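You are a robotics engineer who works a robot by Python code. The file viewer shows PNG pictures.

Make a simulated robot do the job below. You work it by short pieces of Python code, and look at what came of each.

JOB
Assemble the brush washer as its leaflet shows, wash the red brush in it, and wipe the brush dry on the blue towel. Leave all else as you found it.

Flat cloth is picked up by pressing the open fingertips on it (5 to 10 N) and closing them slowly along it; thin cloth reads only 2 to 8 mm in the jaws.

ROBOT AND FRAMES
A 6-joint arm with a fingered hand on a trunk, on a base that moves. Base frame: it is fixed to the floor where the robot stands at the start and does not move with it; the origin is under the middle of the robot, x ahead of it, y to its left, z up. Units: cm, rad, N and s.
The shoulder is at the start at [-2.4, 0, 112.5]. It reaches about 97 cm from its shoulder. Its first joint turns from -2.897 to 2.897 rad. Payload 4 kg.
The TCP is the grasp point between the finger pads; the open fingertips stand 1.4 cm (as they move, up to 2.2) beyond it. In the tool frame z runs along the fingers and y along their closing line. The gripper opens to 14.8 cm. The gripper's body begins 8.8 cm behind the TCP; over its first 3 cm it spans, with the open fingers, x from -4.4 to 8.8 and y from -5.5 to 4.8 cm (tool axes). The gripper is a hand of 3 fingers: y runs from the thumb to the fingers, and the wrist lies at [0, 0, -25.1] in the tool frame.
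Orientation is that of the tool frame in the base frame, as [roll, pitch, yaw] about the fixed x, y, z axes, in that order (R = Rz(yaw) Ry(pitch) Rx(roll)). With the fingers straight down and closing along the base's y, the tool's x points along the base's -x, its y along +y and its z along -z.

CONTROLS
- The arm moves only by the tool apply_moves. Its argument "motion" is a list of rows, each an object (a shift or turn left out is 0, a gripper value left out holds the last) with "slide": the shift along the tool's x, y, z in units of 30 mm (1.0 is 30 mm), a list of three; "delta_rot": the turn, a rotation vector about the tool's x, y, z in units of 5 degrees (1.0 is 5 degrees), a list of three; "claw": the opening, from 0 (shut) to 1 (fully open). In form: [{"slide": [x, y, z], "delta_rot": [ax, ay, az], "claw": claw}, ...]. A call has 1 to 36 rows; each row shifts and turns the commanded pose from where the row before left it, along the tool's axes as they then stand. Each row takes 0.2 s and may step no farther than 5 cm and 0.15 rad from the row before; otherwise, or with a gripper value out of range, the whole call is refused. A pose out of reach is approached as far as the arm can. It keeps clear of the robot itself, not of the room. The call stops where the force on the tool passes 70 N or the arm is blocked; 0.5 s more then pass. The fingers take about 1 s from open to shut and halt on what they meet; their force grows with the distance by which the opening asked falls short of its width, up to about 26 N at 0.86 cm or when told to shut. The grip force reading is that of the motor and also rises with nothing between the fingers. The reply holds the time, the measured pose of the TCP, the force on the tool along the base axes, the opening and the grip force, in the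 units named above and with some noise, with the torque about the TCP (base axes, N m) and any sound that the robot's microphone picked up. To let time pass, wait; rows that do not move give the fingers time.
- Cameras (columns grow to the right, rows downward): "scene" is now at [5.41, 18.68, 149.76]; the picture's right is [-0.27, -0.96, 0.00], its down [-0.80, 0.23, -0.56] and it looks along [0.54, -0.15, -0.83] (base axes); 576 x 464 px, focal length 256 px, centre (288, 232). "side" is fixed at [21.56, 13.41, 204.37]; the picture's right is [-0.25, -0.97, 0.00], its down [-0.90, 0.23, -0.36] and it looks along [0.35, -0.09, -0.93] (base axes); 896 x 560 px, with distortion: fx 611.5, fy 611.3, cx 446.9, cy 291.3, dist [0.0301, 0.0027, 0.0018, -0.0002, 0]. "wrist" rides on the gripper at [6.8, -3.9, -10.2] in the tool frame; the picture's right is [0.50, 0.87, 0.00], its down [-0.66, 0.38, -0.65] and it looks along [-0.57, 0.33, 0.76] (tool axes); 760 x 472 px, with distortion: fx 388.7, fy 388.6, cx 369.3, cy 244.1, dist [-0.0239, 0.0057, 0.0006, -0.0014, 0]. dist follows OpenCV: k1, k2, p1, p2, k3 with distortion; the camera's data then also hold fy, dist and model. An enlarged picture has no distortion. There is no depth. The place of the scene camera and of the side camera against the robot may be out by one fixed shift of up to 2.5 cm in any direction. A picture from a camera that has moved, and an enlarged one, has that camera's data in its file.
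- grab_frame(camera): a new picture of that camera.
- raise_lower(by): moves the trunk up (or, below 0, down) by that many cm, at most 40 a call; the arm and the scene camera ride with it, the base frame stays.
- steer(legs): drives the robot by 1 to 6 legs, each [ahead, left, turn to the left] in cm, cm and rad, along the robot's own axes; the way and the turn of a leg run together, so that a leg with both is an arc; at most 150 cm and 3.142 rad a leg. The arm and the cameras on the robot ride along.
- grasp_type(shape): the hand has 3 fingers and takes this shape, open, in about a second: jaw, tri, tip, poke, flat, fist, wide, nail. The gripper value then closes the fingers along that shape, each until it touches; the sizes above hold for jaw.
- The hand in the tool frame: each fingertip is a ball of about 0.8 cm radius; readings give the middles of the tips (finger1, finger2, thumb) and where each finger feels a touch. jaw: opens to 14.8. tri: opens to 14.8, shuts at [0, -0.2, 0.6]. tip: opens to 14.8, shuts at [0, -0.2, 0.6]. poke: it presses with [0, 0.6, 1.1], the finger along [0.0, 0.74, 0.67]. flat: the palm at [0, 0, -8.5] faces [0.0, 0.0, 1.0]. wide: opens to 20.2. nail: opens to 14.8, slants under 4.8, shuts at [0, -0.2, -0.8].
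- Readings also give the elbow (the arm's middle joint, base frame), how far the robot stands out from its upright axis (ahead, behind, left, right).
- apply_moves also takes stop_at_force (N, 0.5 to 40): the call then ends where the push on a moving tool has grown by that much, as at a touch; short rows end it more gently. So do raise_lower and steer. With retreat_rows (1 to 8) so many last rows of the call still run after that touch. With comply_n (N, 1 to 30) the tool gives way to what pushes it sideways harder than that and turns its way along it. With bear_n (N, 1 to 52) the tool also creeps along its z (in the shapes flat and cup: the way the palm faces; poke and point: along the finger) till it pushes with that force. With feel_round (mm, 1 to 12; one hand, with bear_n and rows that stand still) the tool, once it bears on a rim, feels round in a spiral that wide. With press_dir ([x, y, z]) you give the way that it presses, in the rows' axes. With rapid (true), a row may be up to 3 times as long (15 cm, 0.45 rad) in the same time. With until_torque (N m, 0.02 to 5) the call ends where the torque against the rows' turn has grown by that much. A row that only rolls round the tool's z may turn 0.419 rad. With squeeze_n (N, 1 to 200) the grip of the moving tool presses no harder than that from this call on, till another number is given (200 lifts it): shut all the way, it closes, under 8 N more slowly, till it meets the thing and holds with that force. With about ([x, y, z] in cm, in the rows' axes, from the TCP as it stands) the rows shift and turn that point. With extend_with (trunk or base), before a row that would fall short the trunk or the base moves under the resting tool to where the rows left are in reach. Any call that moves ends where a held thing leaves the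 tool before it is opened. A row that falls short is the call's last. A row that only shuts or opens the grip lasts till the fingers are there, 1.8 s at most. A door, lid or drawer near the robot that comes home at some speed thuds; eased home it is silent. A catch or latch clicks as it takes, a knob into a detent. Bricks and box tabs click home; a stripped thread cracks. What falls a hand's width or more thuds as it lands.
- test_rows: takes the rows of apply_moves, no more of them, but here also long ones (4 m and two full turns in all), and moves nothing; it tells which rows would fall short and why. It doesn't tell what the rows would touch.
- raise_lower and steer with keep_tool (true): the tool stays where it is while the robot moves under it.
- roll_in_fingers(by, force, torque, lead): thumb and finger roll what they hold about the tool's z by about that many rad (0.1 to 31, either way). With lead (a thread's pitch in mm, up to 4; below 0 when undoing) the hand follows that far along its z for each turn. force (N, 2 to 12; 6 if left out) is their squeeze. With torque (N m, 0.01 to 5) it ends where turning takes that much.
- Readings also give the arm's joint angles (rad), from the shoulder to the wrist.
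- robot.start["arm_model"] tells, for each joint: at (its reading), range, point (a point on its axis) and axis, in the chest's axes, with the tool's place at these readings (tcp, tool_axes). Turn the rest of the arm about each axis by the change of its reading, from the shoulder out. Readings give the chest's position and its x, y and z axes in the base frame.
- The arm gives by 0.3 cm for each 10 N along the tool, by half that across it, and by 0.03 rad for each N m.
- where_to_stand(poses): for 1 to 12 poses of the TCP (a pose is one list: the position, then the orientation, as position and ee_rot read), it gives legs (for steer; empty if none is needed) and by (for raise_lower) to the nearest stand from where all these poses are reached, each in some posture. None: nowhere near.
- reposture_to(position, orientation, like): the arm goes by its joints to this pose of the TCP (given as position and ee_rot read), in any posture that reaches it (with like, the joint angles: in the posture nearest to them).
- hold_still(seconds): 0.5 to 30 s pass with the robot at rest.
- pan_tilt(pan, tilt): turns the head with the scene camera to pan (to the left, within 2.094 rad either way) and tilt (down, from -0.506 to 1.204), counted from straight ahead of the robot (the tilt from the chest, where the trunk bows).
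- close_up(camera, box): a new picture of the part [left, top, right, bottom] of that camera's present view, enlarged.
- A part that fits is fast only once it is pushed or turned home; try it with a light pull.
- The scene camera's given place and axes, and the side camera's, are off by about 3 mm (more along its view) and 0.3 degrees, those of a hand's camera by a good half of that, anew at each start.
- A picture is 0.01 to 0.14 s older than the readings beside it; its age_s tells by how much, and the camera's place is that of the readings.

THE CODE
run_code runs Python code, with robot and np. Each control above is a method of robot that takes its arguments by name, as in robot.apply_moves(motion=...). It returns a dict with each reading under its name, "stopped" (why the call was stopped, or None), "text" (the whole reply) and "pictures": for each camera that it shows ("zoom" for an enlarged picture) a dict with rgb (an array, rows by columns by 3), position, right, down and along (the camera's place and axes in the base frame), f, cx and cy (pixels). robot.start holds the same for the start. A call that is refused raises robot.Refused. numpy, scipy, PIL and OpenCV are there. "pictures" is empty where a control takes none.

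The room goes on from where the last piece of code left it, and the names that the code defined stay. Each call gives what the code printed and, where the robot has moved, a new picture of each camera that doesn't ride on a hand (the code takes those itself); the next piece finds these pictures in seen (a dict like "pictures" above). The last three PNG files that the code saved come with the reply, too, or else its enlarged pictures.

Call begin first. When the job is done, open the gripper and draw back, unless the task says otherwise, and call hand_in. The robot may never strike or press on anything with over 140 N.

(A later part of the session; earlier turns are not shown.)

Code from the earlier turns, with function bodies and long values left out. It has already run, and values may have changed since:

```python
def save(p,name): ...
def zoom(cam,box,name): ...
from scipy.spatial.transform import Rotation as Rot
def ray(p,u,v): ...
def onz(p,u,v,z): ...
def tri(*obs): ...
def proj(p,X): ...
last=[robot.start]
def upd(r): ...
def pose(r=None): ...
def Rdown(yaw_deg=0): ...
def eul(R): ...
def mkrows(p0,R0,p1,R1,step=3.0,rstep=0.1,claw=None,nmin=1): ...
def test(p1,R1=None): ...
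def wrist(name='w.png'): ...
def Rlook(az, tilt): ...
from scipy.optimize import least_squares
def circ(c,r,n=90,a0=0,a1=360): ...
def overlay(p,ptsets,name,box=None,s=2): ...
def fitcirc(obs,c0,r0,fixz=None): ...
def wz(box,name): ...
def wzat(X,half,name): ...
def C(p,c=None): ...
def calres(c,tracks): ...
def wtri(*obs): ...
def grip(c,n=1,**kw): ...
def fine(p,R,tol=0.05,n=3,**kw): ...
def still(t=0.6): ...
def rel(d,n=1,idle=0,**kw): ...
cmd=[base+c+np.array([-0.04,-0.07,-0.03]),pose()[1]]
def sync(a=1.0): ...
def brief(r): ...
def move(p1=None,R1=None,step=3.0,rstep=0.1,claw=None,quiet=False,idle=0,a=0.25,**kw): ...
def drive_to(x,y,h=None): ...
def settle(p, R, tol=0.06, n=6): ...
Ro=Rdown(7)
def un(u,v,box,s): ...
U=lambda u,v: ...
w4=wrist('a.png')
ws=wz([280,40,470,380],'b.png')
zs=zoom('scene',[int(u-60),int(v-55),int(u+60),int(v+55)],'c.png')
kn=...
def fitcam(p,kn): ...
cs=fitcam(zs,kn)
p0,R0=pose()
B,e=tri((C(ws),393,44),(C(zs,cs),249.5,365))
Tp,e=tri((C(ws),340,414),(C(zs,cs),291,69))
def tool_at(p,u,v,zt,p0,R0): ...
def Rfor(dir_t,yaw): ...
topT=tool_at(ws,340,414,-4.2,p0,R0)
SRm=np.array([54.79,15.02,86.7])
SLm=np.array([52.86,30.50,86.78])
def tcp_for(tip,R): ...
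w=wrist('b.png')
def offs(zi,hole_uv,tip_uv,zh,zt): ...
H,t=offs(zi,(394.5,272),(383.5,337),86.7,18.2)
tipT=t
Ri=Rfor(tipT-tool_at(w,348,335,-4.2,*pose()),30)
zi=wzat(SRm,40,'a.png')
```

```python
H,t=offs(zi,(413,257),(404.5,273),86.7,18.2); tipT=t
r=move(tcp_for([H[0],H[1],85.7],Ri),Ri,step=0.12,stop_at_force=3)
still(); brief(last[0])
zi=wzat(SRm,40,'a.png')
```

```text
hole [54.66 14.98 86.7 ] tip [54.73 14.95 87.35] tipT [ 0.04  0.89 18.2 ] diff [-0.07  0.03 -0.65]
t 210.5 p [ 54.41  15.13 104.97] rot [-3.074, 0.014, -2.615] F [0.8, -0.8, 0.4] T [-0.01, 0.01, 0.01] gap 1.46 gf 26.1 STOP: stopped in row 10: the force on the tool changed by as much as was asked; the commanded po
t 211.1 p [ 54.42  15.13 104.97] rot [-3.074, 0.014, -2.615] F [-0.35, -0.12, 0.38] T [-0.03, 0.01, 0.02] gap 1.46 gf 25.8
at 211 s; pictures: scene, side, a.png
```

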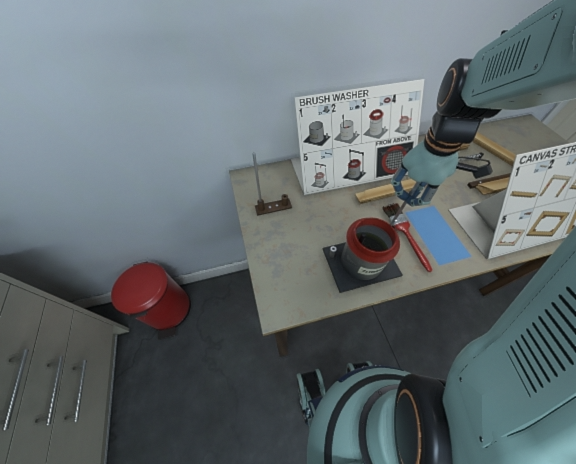

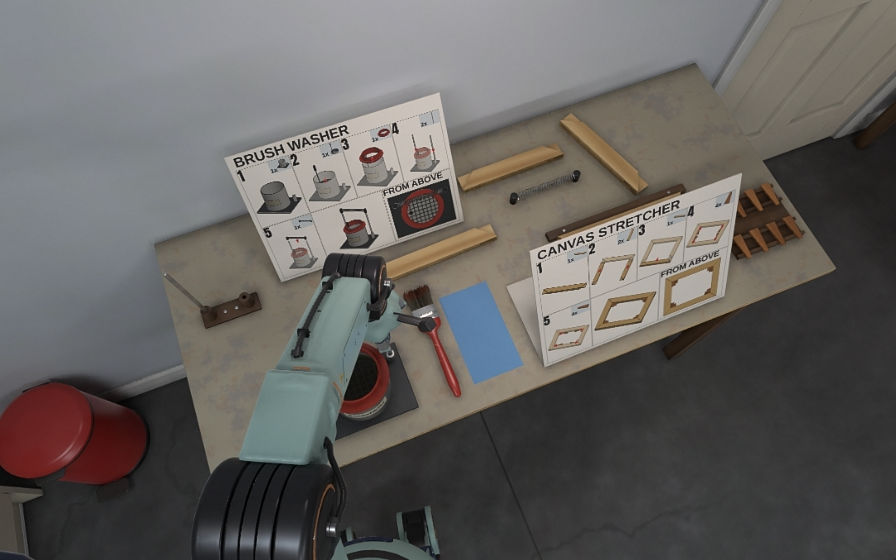

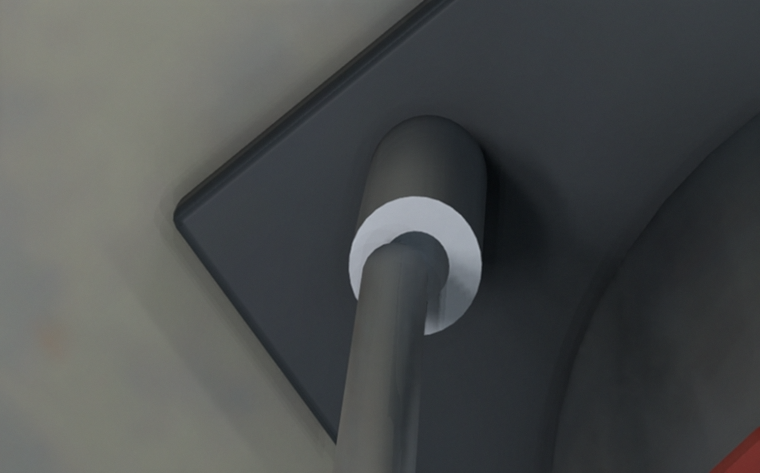

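```python
H,t=offs(zi,(415.5,265),(395,275),86.7,18.05); 
p0,R0=pose(); d=H-(p0+R0@t); d[2]=0
def nudge(d,n=1,**kw):
    r=rel(d,n,**kw); cmd[0]=cmd[0]+np.array(d,float); sync(1.0 if r['stopped'] else 0.2); brief(r); return r
nudge([0,0,0.25]); nudge(d,2); still(0.5)
zi=wzat(SRm,40,'a.png'); print(p0+d,pose()[0])
```

```text
hole [54.66 15.03 86.7 ] tip [54.89 14.97 86.91] tipT [-0.07  0.84 18.05] diff [-0.24  0.07 -0.21]
t 211.8 p [ 54.31  15.15 105.12] rot [-3.074, 0.014, -2.615] F [-0.2, 0.5, -0.6] T [-0.01, -0.02, -0.02] gap 1.46 gf 26.5 
t 212.7 p [ 54.26  15.15 105.3 ] rot [-3.073, 0.012, -2.615] F [-0.7, -0.3, -1.0] T [-0.02, 0.0, -0.06] gap 1.46 gf 26.1 
[ 54.18  15.2  104.97] [ 54.27  15.15 105.3 ]
at 213 s; pictures: scene, side, a.png
```

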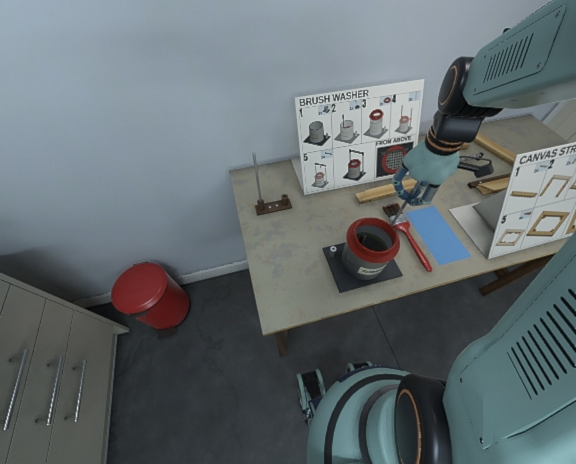

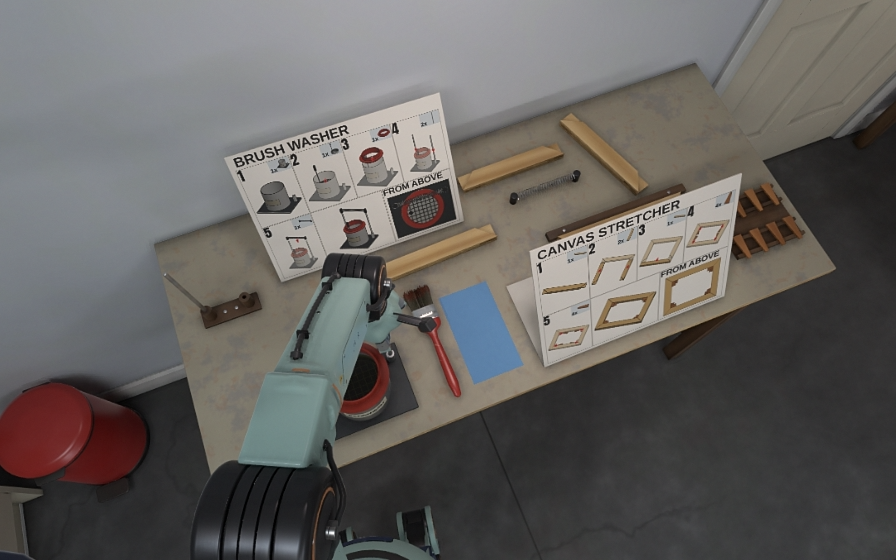

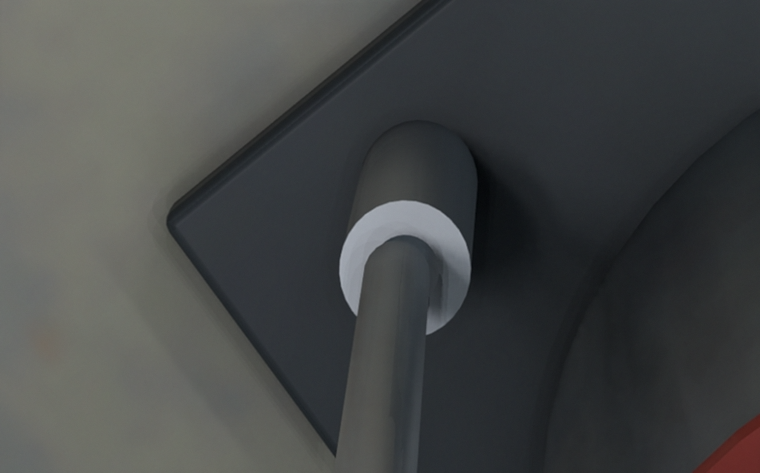

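```python
p0,R0=pose(); tg=p0+np.array([-0.866,0.5,0])*0.08+np.array([0.5,0.866,0])*0.04
d=tg-cmd[0]; d[2]=-1.3; print(d)
r=nudge(d*[1,1,0]+[0,0,-0.05],1)
r=nudge([0,0,-1.2],10,stop_at_force=3); still(0.5); brief(last[0])
zi=wzat(SRm,40,'a.png')
```

```text
[ 0.04  0.03 -1.3 ]
t 213.9 p [ 54.24  15.22 105.23] rot [-3.074, 0.011, -2.613] F [0.3, -0.1, -1.1] T [0.01, -0.04, -0.02] gap 1.46 gf 26.0 
t 216.4 p [ 54.11  15.18 104.  ] rot [-3.074, 0.012, -2.616] F [0.4, 0.8, -1.3] T [0.0, -0.01, 0.0] gap 1.46 gf 26.5 
t 216.9 p [ 54.11  15.18 104.01] rot [-3.074, 0.012, -2.616] F [-0.2, 0.17, -0.77] T [0.0, 0.02, 0.0] gap 1.46 gf 25.5
at 217 s; pictures: scene, side, a.png
```

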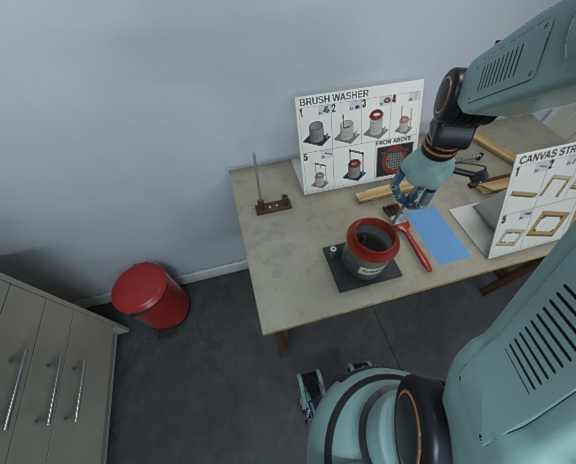

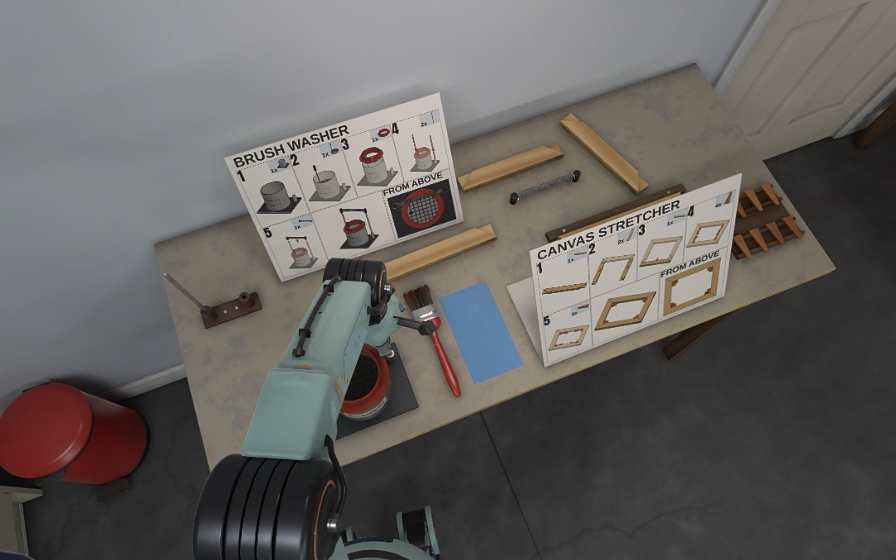

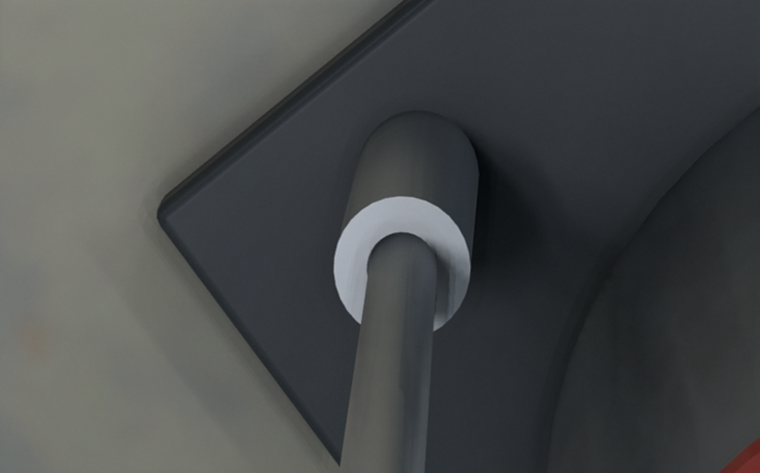

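```python
r=nudge([0.22,0,-0.8],5,stop_at_force=6)
r=nudge([0,0,-4.0],25,stop_at_force=7); still(0.5); brief(last[0])
w=wrist('a.png')
```

```text
t 218.4 p [ 54.4   15.27 103.12] rot [-3.074, 0.012, -2.615] F [1.1, 0.7, -1.5] T [0.02, 0.0, -0.02] gap 1.49 gf 25.3 
t 222.4 p [ 54.53  15.29 100.95] rot [-3.072, 0.013, -2.613] F [-0.9, 0.4, 1.8] T [-0.03, 0.01, 0.01] gap 1.52 gf 25.8 STOP: stopped in row 17: the force on the tool changed by as much as was asked; the commanded po
t 222.9 p [ 54.53  15.29 100.95] rot [-3.072, 0.013, -2.613] F [0.03, 0.12, 2.33] T [-0.02, -0.02, -0.03] gap 1.52 gf 26.3
at 223 s; pictures: scene, side, a.png
```

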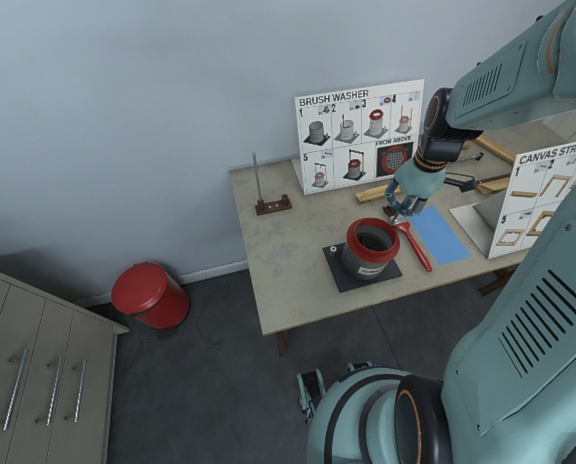

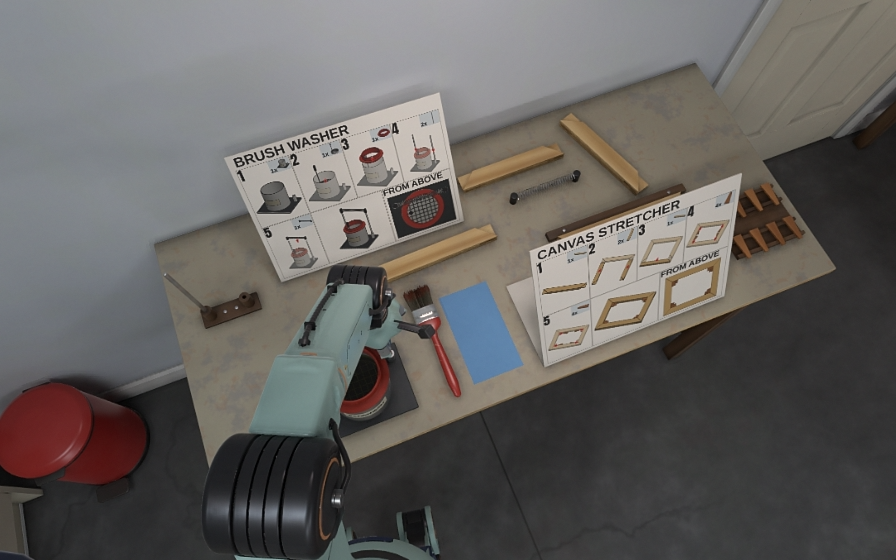

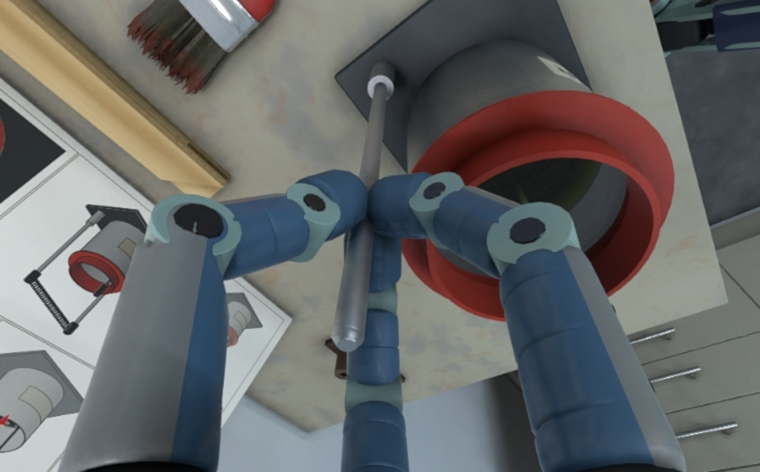

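```python
r=upd(robot.apply_moves(motion=[{'claw':0.08},{'claw':0.14},{'claw':0.2},{'claw':0.25},{}])); brief(r)
move(cmd[0]+[0,0,10],step=1.5)
still(0.5); q1=wrist('a.png')
move([60,26,114],Ro,step=2.5)
R2p=np.array([73.29,49.36])
move([*R2p,112],Ro,step=2.5)
move([*R2p,108.5],Ro,step=1.5); still()
w=wrist('b.png'); overlay(C(w),[[[*R2p,105.3],[*R2p,86.65]]],'b.png',[200,0,600,300],2.5)
```

```text
t 224.8 p [ 54.54  15.29 100.9 ] rot [-3.072, 0.013, -2.613] F [-0.05, -0.05, 0.72] T [0.04, 0.03, 0.01] gap 3.71 gf 0.0 
t 226.6 p [ 54.64  15.24 110.77] rot [-3.072, 0.013, -2.613] F [-1.1, 0.8, -1.2] T [0.01, 0.02, 0.03] gap 3.78 gf 0.0 
t 228.6 p [ 60.03  26.03 114.09] rot [3.137, -0.002, -3.029] F [0.1, 0.5, 0.3] T [0.03, 0.0, -0.02] gap 3.78 gf 0.0 
t 231.3 p [ 73.27  49.41 112.19] rot [3.137, -0.002, -3.027] F [-0.8, -0.3, -1.0] T [0.01, 0.0, -0.03] gap 3.78 gf 0.2 
t 232.3 p [ 73.24  49.16 108.53] rot [3.138, 0.002, -3.02] F [-0.7, 0.0, 0.2] T [-0.04, -0.03, 0.0] gap 3.78 gf 0.0
at 233 s; pictures: scene, side, a.png, b.png
```

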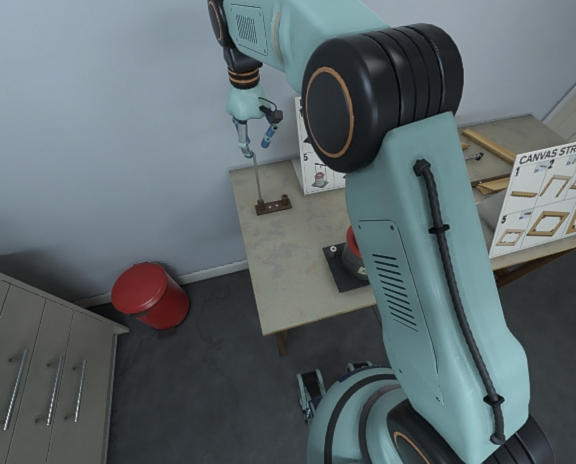

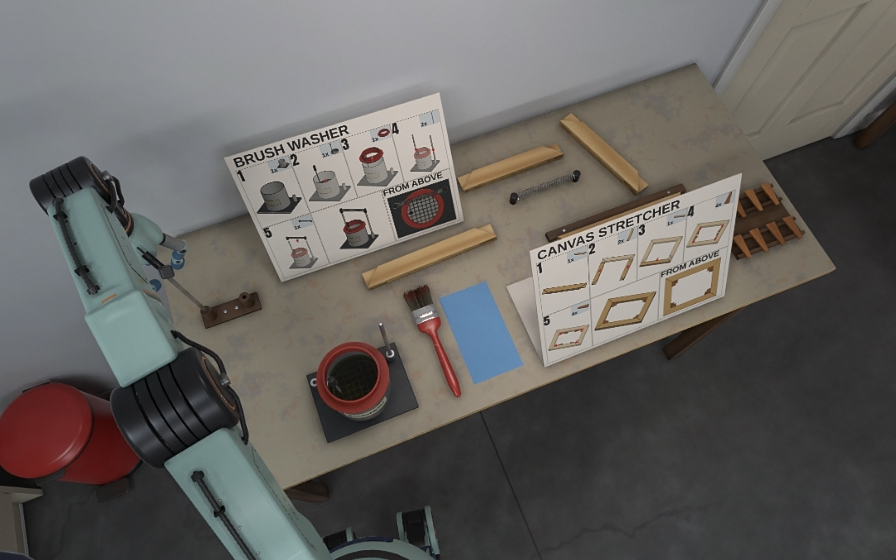

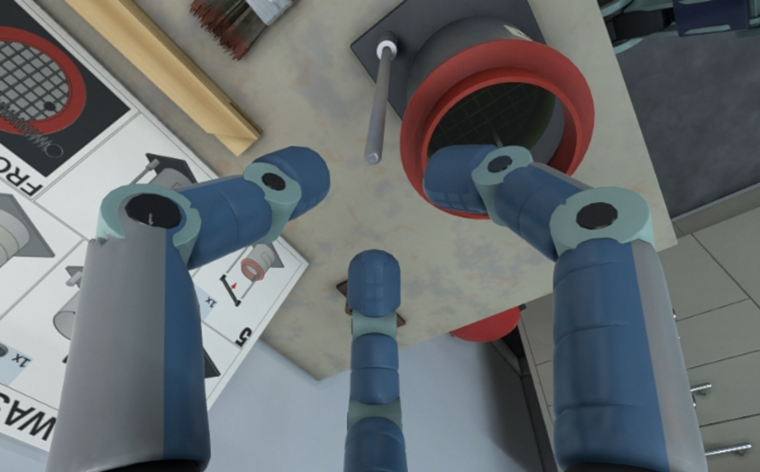

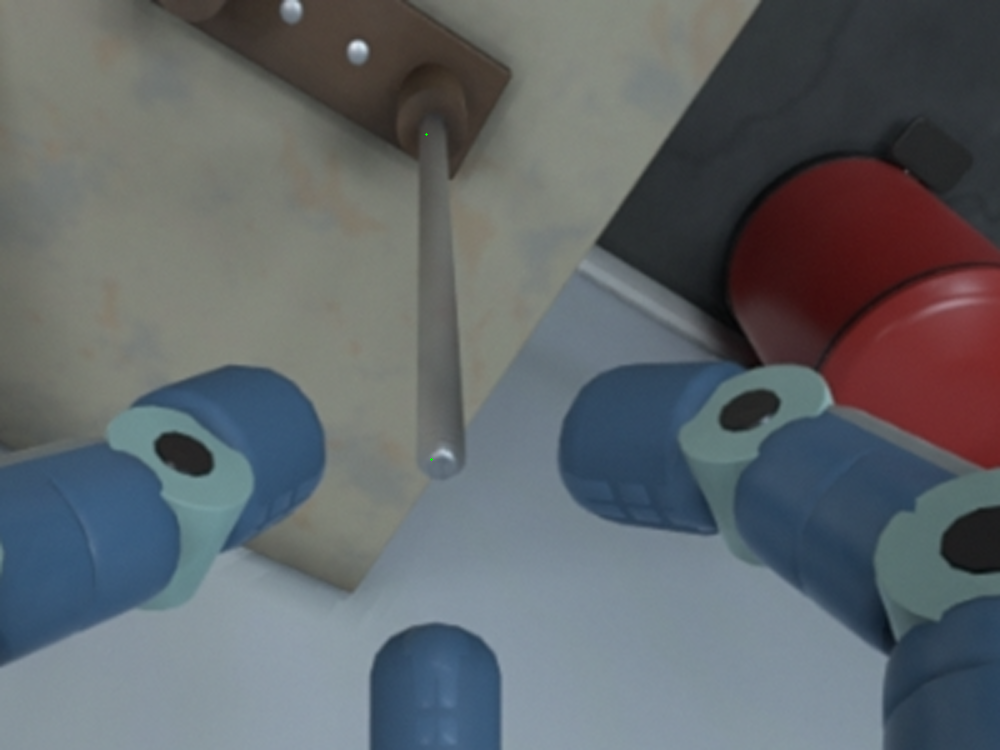

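```python
r=move([*R2p,101.1],Ro,step=1.5,stop_at_force=4)
settle([*R2p,101.1],Ro,tol=0.08)
r=upd(robot.apply_moves(motion=[{'claw':0.15},{'claw':0.1},{'claw':0.06},{'claw':0.0},{},{},{}],squeeze_n=15)); brief(r); print(r['fingertips'],r.get('touch'))
zg=pose()[0][2]
w2=wrist('a.png')
r=move([*R2p,107.5],Ro,step=0.5,stop_at_force=10)
move([70,47,111],Ro,step=1.5)
r=still(1.0); brief(r); print(r['fingertips'],r.get('touch')); w3=wrist('b.png')
```

```text
t 236.2 p [ 73.22  49.29 101.3 ] rot [3.138, 0.002, -3.02] F [0.3, 0.4, 0.3] T [0.0, 0.01, 0.01] gap 3.78 gf 0.0 
t 238.7 p [ 73.34  49.36 101.07] rot [3.135, 0.004, -3.02] F [0.4, 0.7, -0.1] T [0.04, 0.01, 0.0] gap 3.78 gf 0.0 
t 241.3 p [ 73.33  49.38 101.11] rot [3.135, 0.004, -3.02] F [0.02, -0.03, -0.1] T [0.01, 0.0, 0.01] gap 1.86 gf 14.5 
[[0.74, 0.37, 0.12], [-0.69, 0.35, 0.15], [0.04, -1.05, 0.32]] [[0.3, 0.17, 0.2], [-0.33, 0.08, 0.22], [0.0, -0.59, 0.29]]
t 244.4 p [ 73.42  49.22 107.56] rot [-3.138, 0.004, -3.019] F [0.4, -0.9, -0.6] T [-0.02, 0.02, 0.01] gap 1.83 gf 14.6 
t 245.6 p [ 70.15  46.99 111.  ] rot [-3.139, -0.006, -3.019] F [0.0, -0.5, -1.1] T [0.01, -0.04, 0.02] gap 1.58 gf 14.3 
t 246.6 p [ 70.13  46.98 110.96] rot [-3.139, -0.006, -3.019] F [0.11, 0.14, -0.73] T [-0.01, -0.02, -0.02] gap 1.58 gf 15.8 
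[[0.77, 0.32, 0.22], [-0.66, 0.33, 0.24], [-0.07, -1.23, 0.41]] [[0.29, 0.0, 0.29], [-0.3, 0.03, 0.19], [0.0, -0.6, 0.33]]
at 247 s; pictures: scene, side, a.png, b.png
```

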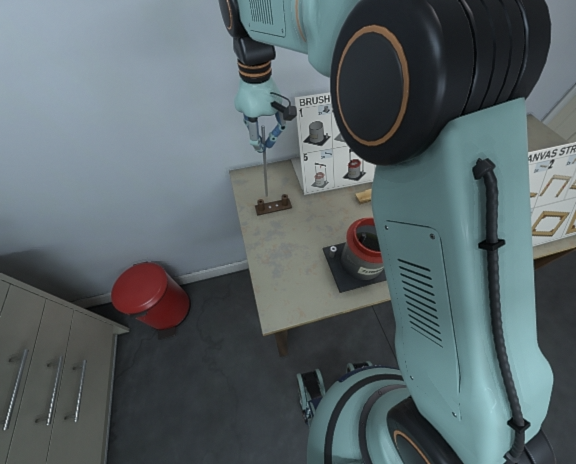

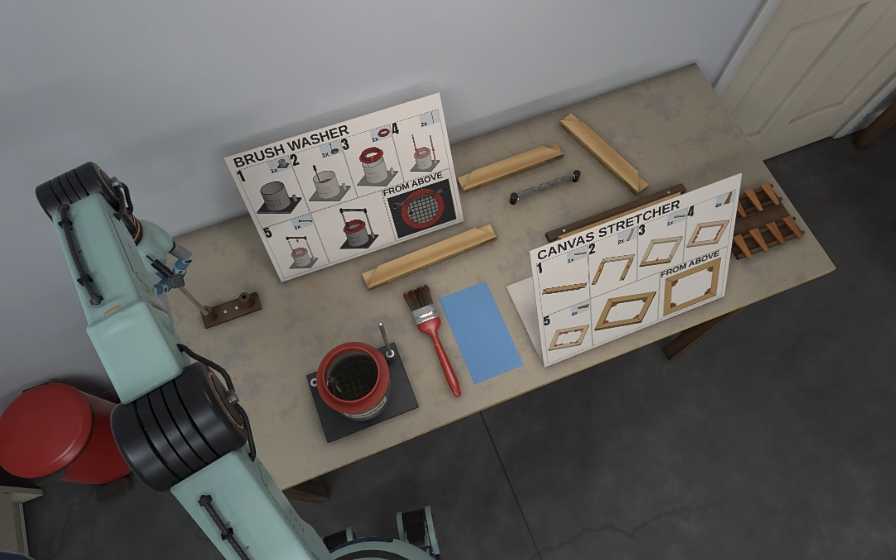

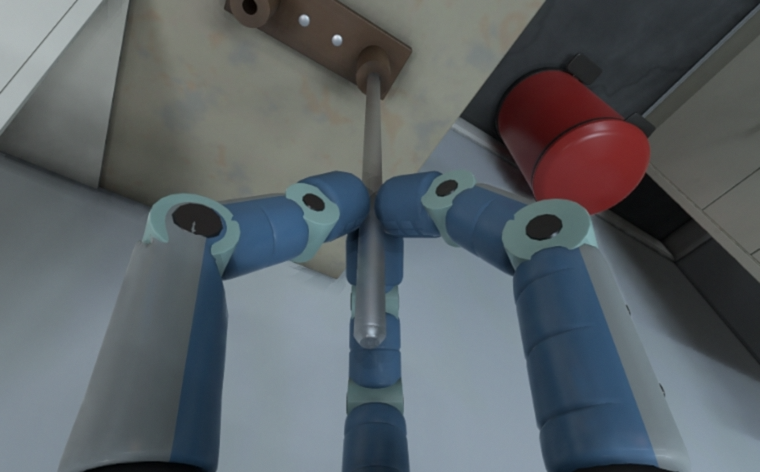

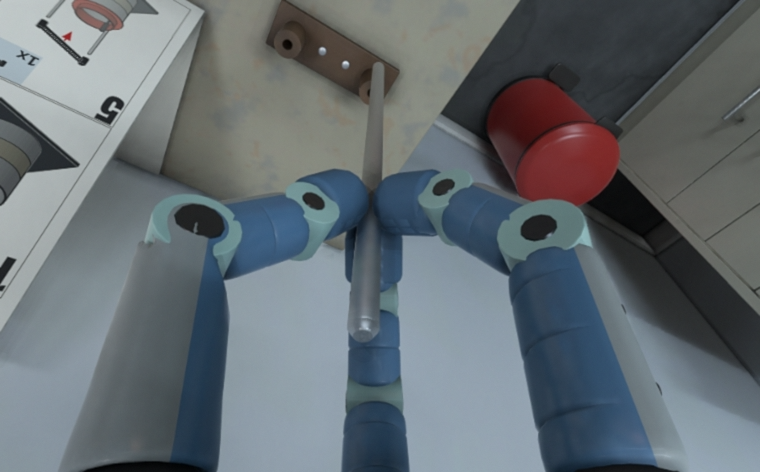

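```python
p0,R0=pose()
tipT=tool_at(w3,378.5,67.5,18.1,p0,R0); topT=tool_at(w3,364,327,-4.15,p0,R0); print(tipT,topT)
Ri=Rfor(tipT-topT,-90)
move([60,42,112],Rdown(-40),step=2)
move(tcp_for([SLm[0]+1,SLm[1]+3,93],Ri),Ri,step=2)
move(tcp_for([SLm[0],SLm[1],88.0],Ri),Ri,step=1)
still(); brief(last[0])
w=wrist('b.png')
zi=wzat(SLm,40,'a.png')
```

```text
[ 0.31  0.42 18.1 ] [ 0.23 -0.39 -4.15]
t 248.8 p [ 60.    41.95 111.95] rot [-3.14, 0.0, 2.444] F [0.9, 0.0, -1.0] T [-0.01, -0.02, -0.03] gap 1.59 gf 14.7 
t 250.9 p [ 54.16  33.17 111.3 ] rot [-3.106, 0.008, 1.572] F [0.0, 0.2, -0.9] T [-0.01, -0.02, -0.03] gap 1.61 gf 15.0 
t 252.5 p [ 52.96  30.3  105.98] rot [-3.104, 0.006, 1.573] F [-0.3, 0.1, -0.3] T [0.01, 0.01, -0.01] gap 1.61 gf 15.5 
t 253.1 p [ 52.95  30.32 106.01] rot [-3.104, 0.006, 1.573] F [-0.06, 0.1, -0.93] T [-0.01, -0.02, -0.02] gap 1.61 gf 15.4
at 253 s; pictures: scene, side, b.png, a.png
```

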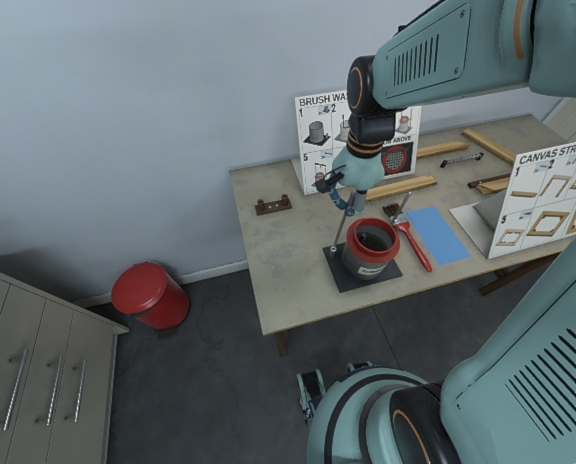

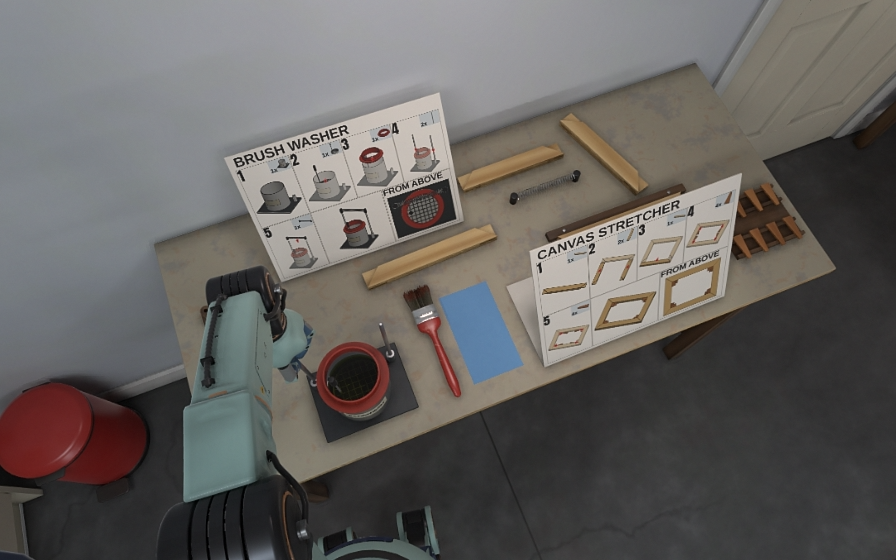

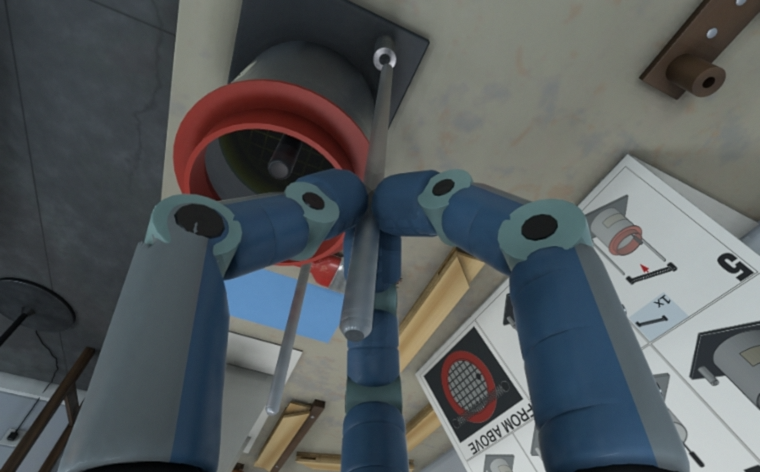

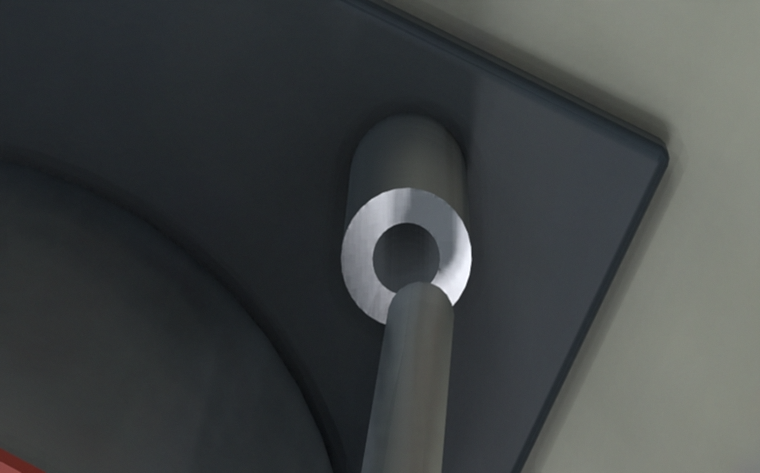

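```python
H,t=offs(zi,(406,258),(421,315),86.75,18.05)
p0,R0=pose(); tg=p0+H-(p0+R0@t)+[0,0,0.6]
nudge(tg-cmd[0],3); still(0.5)
zi=wzat(SLm,40,'a.png'); print(tg,pose()[0])
```

```text
hole [52.8  30.58 86.75] tip [53.14 30.4  87.94] tipT [ 0.19  0.87 18.05] diff [-0.33  0.19 -1.19]
t 254.0 p [ 52.63  30.52 105.39] rot [-3.104, 0.006, 1.573] F [-0.3, 0.1, -1.7] T [-0.01, 0.0, 0.01] gap 1.61 gf 15.1 
[ 52.62  30.51 105.42] [ 52.63  30.52 105.39]
at 255 s; pictures: scene, side, a.png
```

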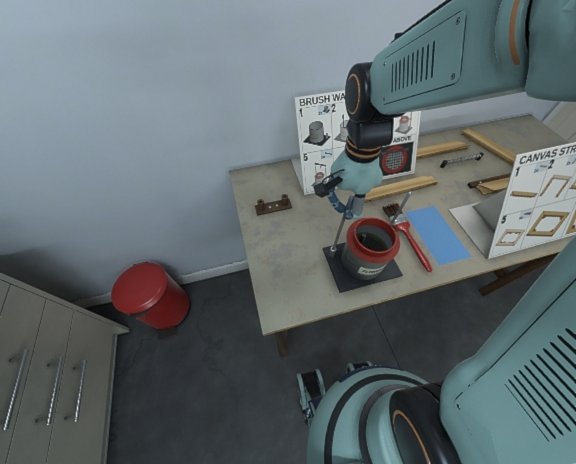

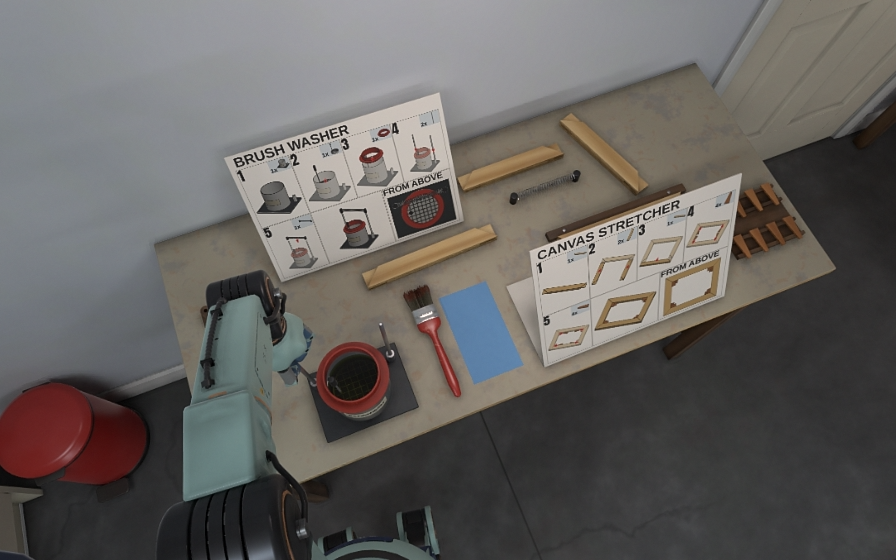

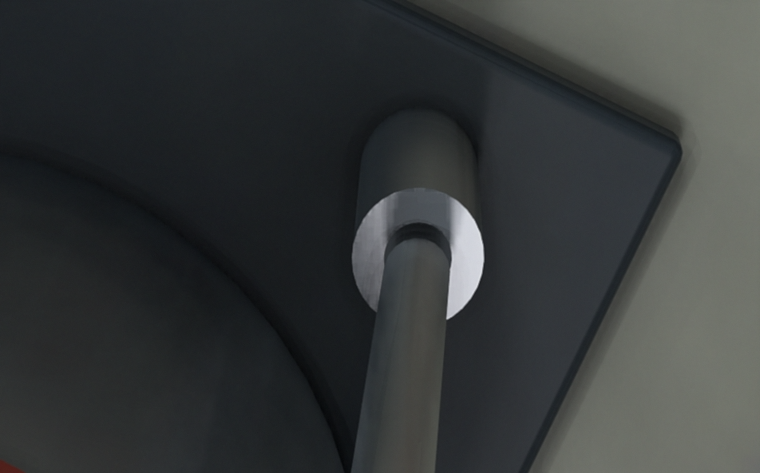

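```python
r=nudge([0,0,-1.4],10,stop_at_force=3)
if not r['stopped']:
    p0,R0=pose(); g=p0+R0@np.array([0,-0.25,0.3]); d=np.r_[(H-g)[:2],-0.8]; print(d)
    r=nudge(d,5,stop_at_force=6)
    r=nudge([0,0,-3.2],20,stop_at_force=7)
still(0.5); brief(last[0])
w=wrist('b.png'); zi=wzat(SLm,40,'a.png')
```

```text
t 256.9 p [ 52.69  30.59 104.03] rot [-3.104, 0.006, 1.573] F [-0.1, -0.2, -1.3] T [-0.01, 0.02, -0.01] gap 1.68 gf 14.8 
[ 0.37 -0.   -0.8 ]
t 258.3 p [ 53.3   30.48 103.11] rot [-3.104, 0.006, 1.573] F [0.0, -0.7, -1.1] T [-0.01, 0.02, 0.01] gap 1.66 gf 14.7 
t 262.2 p [ 53.1   30.32 101.04] rot [-3.104, 0.006, 1.573] F [-0.4, 0.0, 2.3] T [-0.02, 0.03, 0.0] gap 1.75 gf 15.4 STOP: stopped in row 17: the force on the tool changed by as much as was asked; the commanded po
t 262.7 p [ 53.1   30.32 101.04] rot [-3.104, 0.006, 1.573] F [-0.22, -0.3, 1.53] T [0.0, 0.03, -0.02] gap 1.75 gf 14.4
at 263 s; pictures: scene, side, b.png, a.png
```

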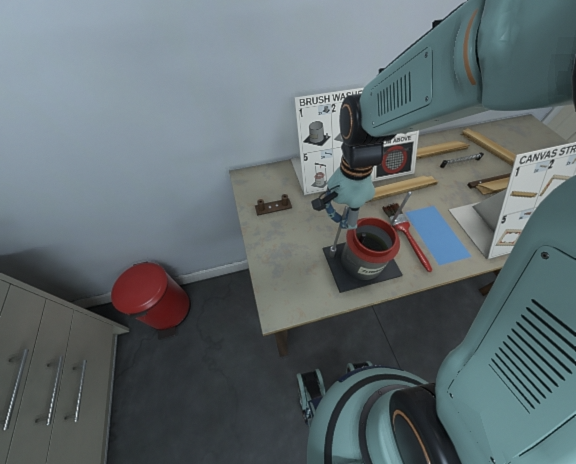

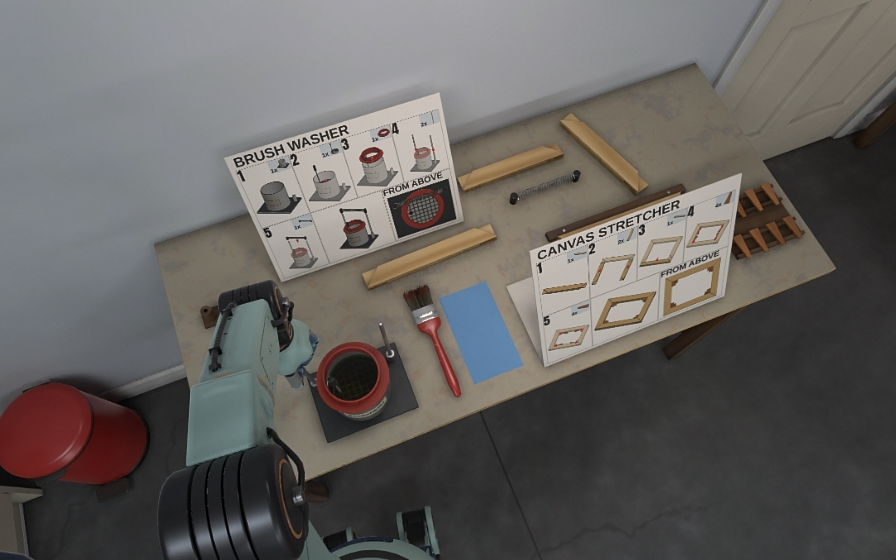

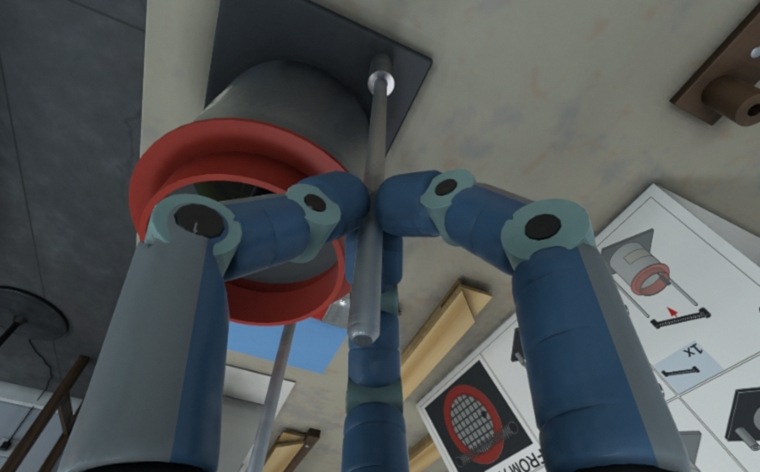

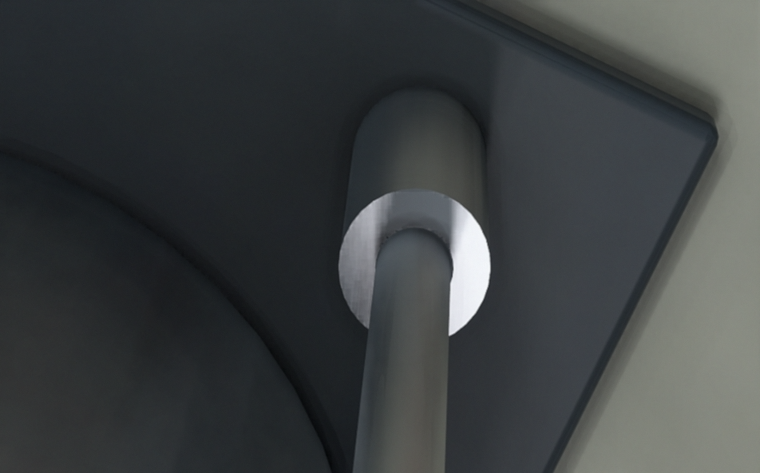

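```python
r=upd(robot.apply_moves(motion=[{'claw':0.08},{'claw':0.14},{'claw':0.2},{'claw':0.25},{}])); brief(r)
move(cmd[0]+[0,0,12],step=1.5)
grip(1.0)
move([53,33,116],Rdown(-115)); still()
tA=wrist('a.png')
move([46,22,114],Rdown(-23),rstep=0.14); still()
tB=wrist('b.png')
move([53,11,116],Rdown(50),rstep=0.14); still()
tC=wrist('c.png')
```

```text
t 264.4 p [ 53.11  30.32 101.  ] rot [-3.104, 0.006, 1.573] F [0.0, -0.04, 0.68] T [-0.03, -0.03, 0.0] gap 3.66 gf 0.2 
t 266.4 p [ 52.93  30.24 113.05] rot [-3.104, 0.006, 1.573] F [0.3, 0.0, 0.5] T [0.01, 0.0, 0.02] gap 3.7 gf 0.0 
t 267.8 p [ 52.96  30.24 113.02] rot [-3.104, 0.006, 1.573] F [0.08, 0.02, -0.04] T [-0.04, -0.05, -0.01] gap 14.8 gf 0.0 
   tips [[7.11, 4.01, 0.58], [-7.09, 4.04, 0.57], [0.02, -8.28, 0.59]] {}
t 269.3 p [ 52.98  33.15 116.12] rot [3.14, -0.003, 1.135] F [0.1, -0.7, 0.1] T [-0.01, -0.03, -0.03] gap 14.8 gf 0.1 
t 272.6 p [ 46.07  21.96 113.84] rot [3.134, 0.003, 2.738] F [-0.1, 0.3, 0.1] T [-0.04, 0.03, 0.03] gap 14.8 gf 0.1 
t 275.8 p [ 53.05  11.08 116.03] rot [-3.141, 0.005, -2.27] F [0.7, 0.2, 0.6] T [0.0, 0.02, 0.04] gap 14.8 gf 0.1
at 276 s; pictures: scene, side, a.png, b.png, c.png
```

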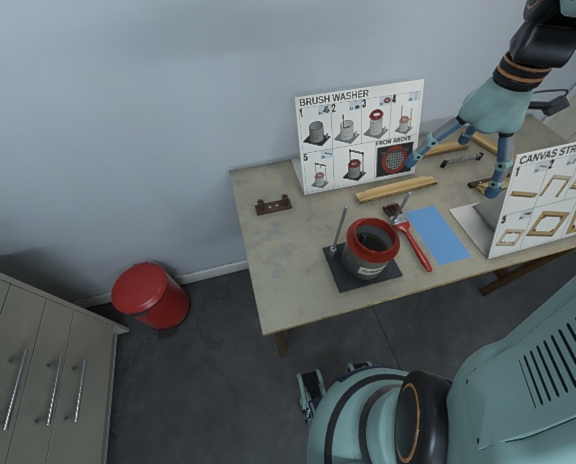

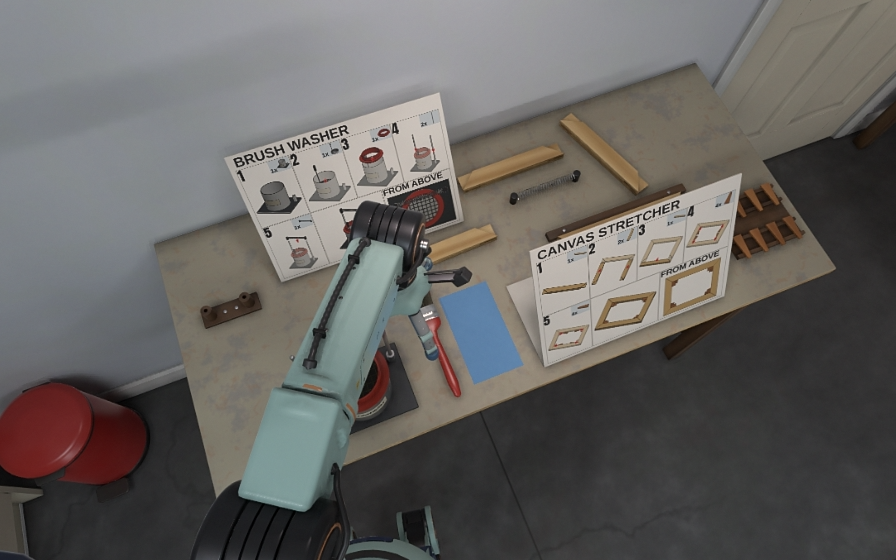

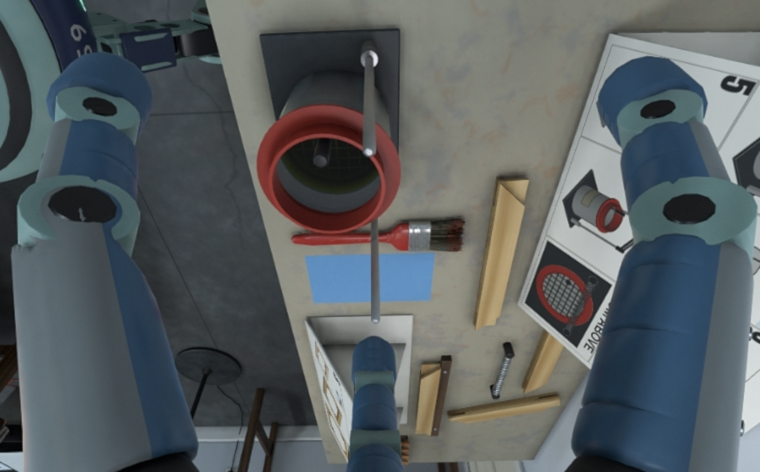

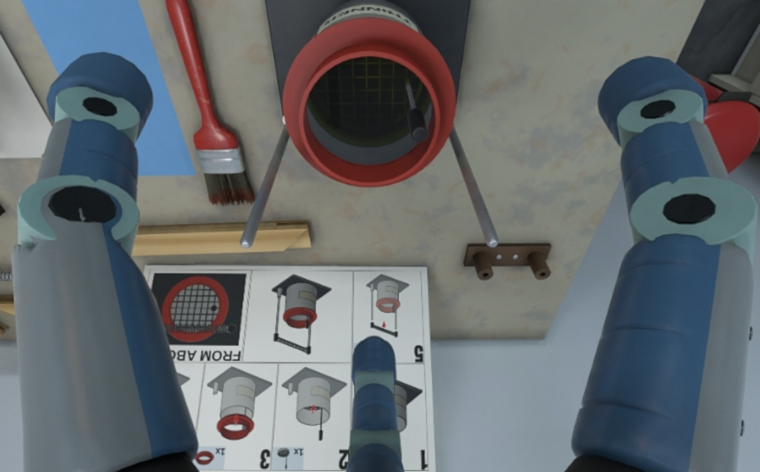

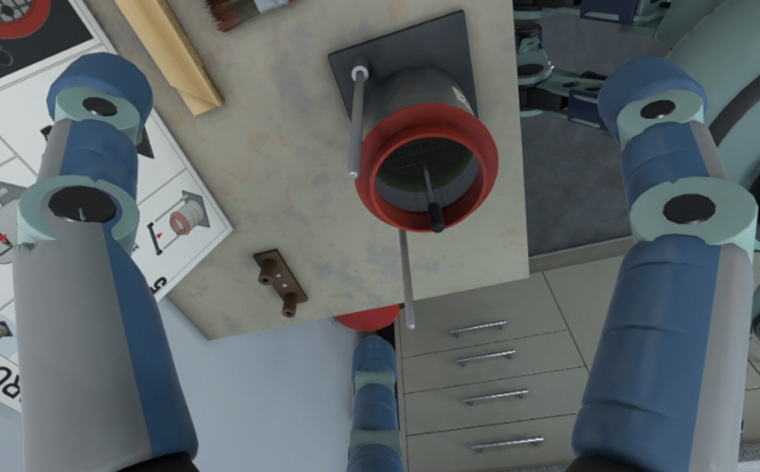

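```python
TL=wtri((tA,369.5,151.5),(tB,492.5,243),(tC,411,326)); TR=wtri((tA,376,319),(tB,246.5,243.5),(tC,353.5,175)); print(TL,TR,np.linalg.norm(TL[0]-TR[0]))
print('spring caps',wtri((tA,509,352),(w4 if False else tA,509,352)) if False else '', onz(C(tA),509,352,84.3),onz(C(tA),495,397,84.3))
move([52,14,124],Rdown(-30),rstep=0.14)
drive_to(22.5,-24)
r=upd(robot.pan_tilt(pan=-0.2,tilt=0.9))
test([85.5,-27,84],Rdown(7))
```

```text
(array([ 52.95,  30.54, 105.56]), [0.05, 0.1, 0.08]) (array([ 54.79,  15.1 , 105.46]), [0.03, 0.08, 0.07]) 15.556315168556829
spring caps  [ 83.49 -19.24  84.3 ] [ 85.91 -36.06  84.3 ]
t 278.7 p [ 51.95  14.23 123.92] rot [-3.136, 0.0, 2.62] F [-0.2, -0.1, -0.3] T [-0.01, 0.02, 0.0] gap 14.8 gf 0.0 
t 284.2 p [ 58.92 -39.23 123.82] rot [-3.137, -0.002, 2.62] F [1.1, 0.5, 0.2] T [0.02, -0.02, -0.02] gap 14.8 gf 0.0 
robot [22.51, -24.73, 0.018]
every row is in reach
fingertips at the last pose, as now bent (base frame): [[78.0, -23.7, 83.5], [92.1, -22.0, 83.5], [86.5, -35.1, 83.5]]
at 285 s; pictures: scene, side
```

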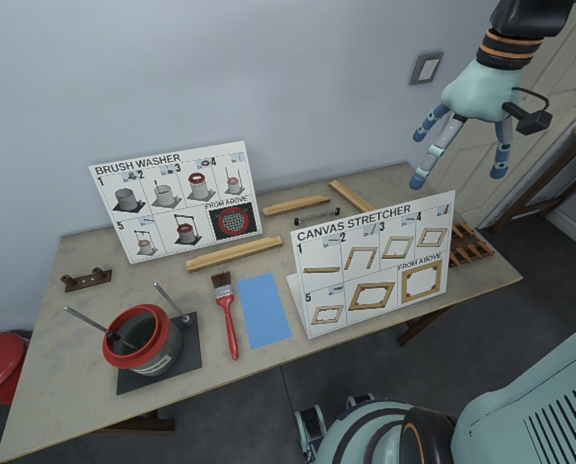

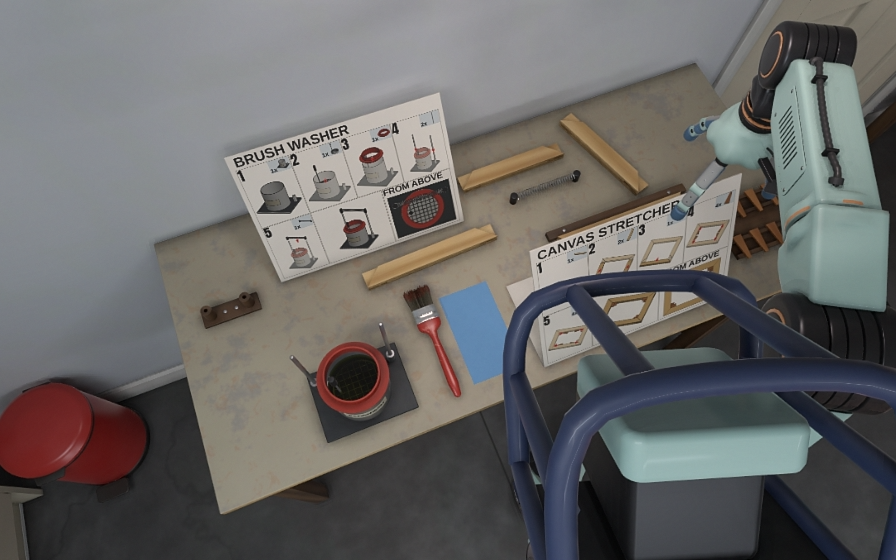

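```python
move([72,-28,122],Rdown(-30))
move([80,-28,113],Rdown(-23))
move([81,-27,102],Rdown(-23),step=2); still()
sA=wzat([84.8,-27.3,83],125,'a.png'); print(last[0]['elbow'])
move([83,-24,100],Rdown(-83),rstep=0.14); still()
sB=wzat([84.8,-27.3,83],125,'b.png')
move([84,-32,100],Rdown(35),rstep=0.14); still()
sC=wzat([84.8,-27.3,83],125,'c.png')
```

```text
t 286.9 p [ 71.9  -28.03 122.05] rot [3.14, 0.001, 2.619] F [-0.2, -0.7, 0.4] T [0.02, -0.01, -0.01] gap 14.8 gf 0.1 
t 288.3 p [ 79.97 -28.05 112.98] rot [-3.141, 0.0, 2.738] F [-0.3, 0.4, 0.3] T [0.0, -0.01, 0.0] gap 14.8 gf 0.0 
t 289.9 p [ 81.03 -27.01 101.96] rot [-3.141, 0.002, 2.737] F [0.2, 0.1, -0.2] T [-0.01, -0.03, -0.01] gap 14.8 gf 0.0 
[47.9, -25.4, 137.89]
t 292.6 p [ 83.19 -24.28 100.16] rot [3.138, -0.002, 1.693] F [0.7, 0.6, 0.0] T [0.01, -0.01, -0.02] gap 14.8 gf 0.1 
t 296.7 p [ 84.03 -31.95 100.14] rot [3.14, 0.004, -2.53] F [0.2, -0.3, -0.2] T [0.06, -0.01, -0.07] gap 14.8 gf 0.1
at 297 s; pictures: scene, side, a.png, b.png, c.png
```

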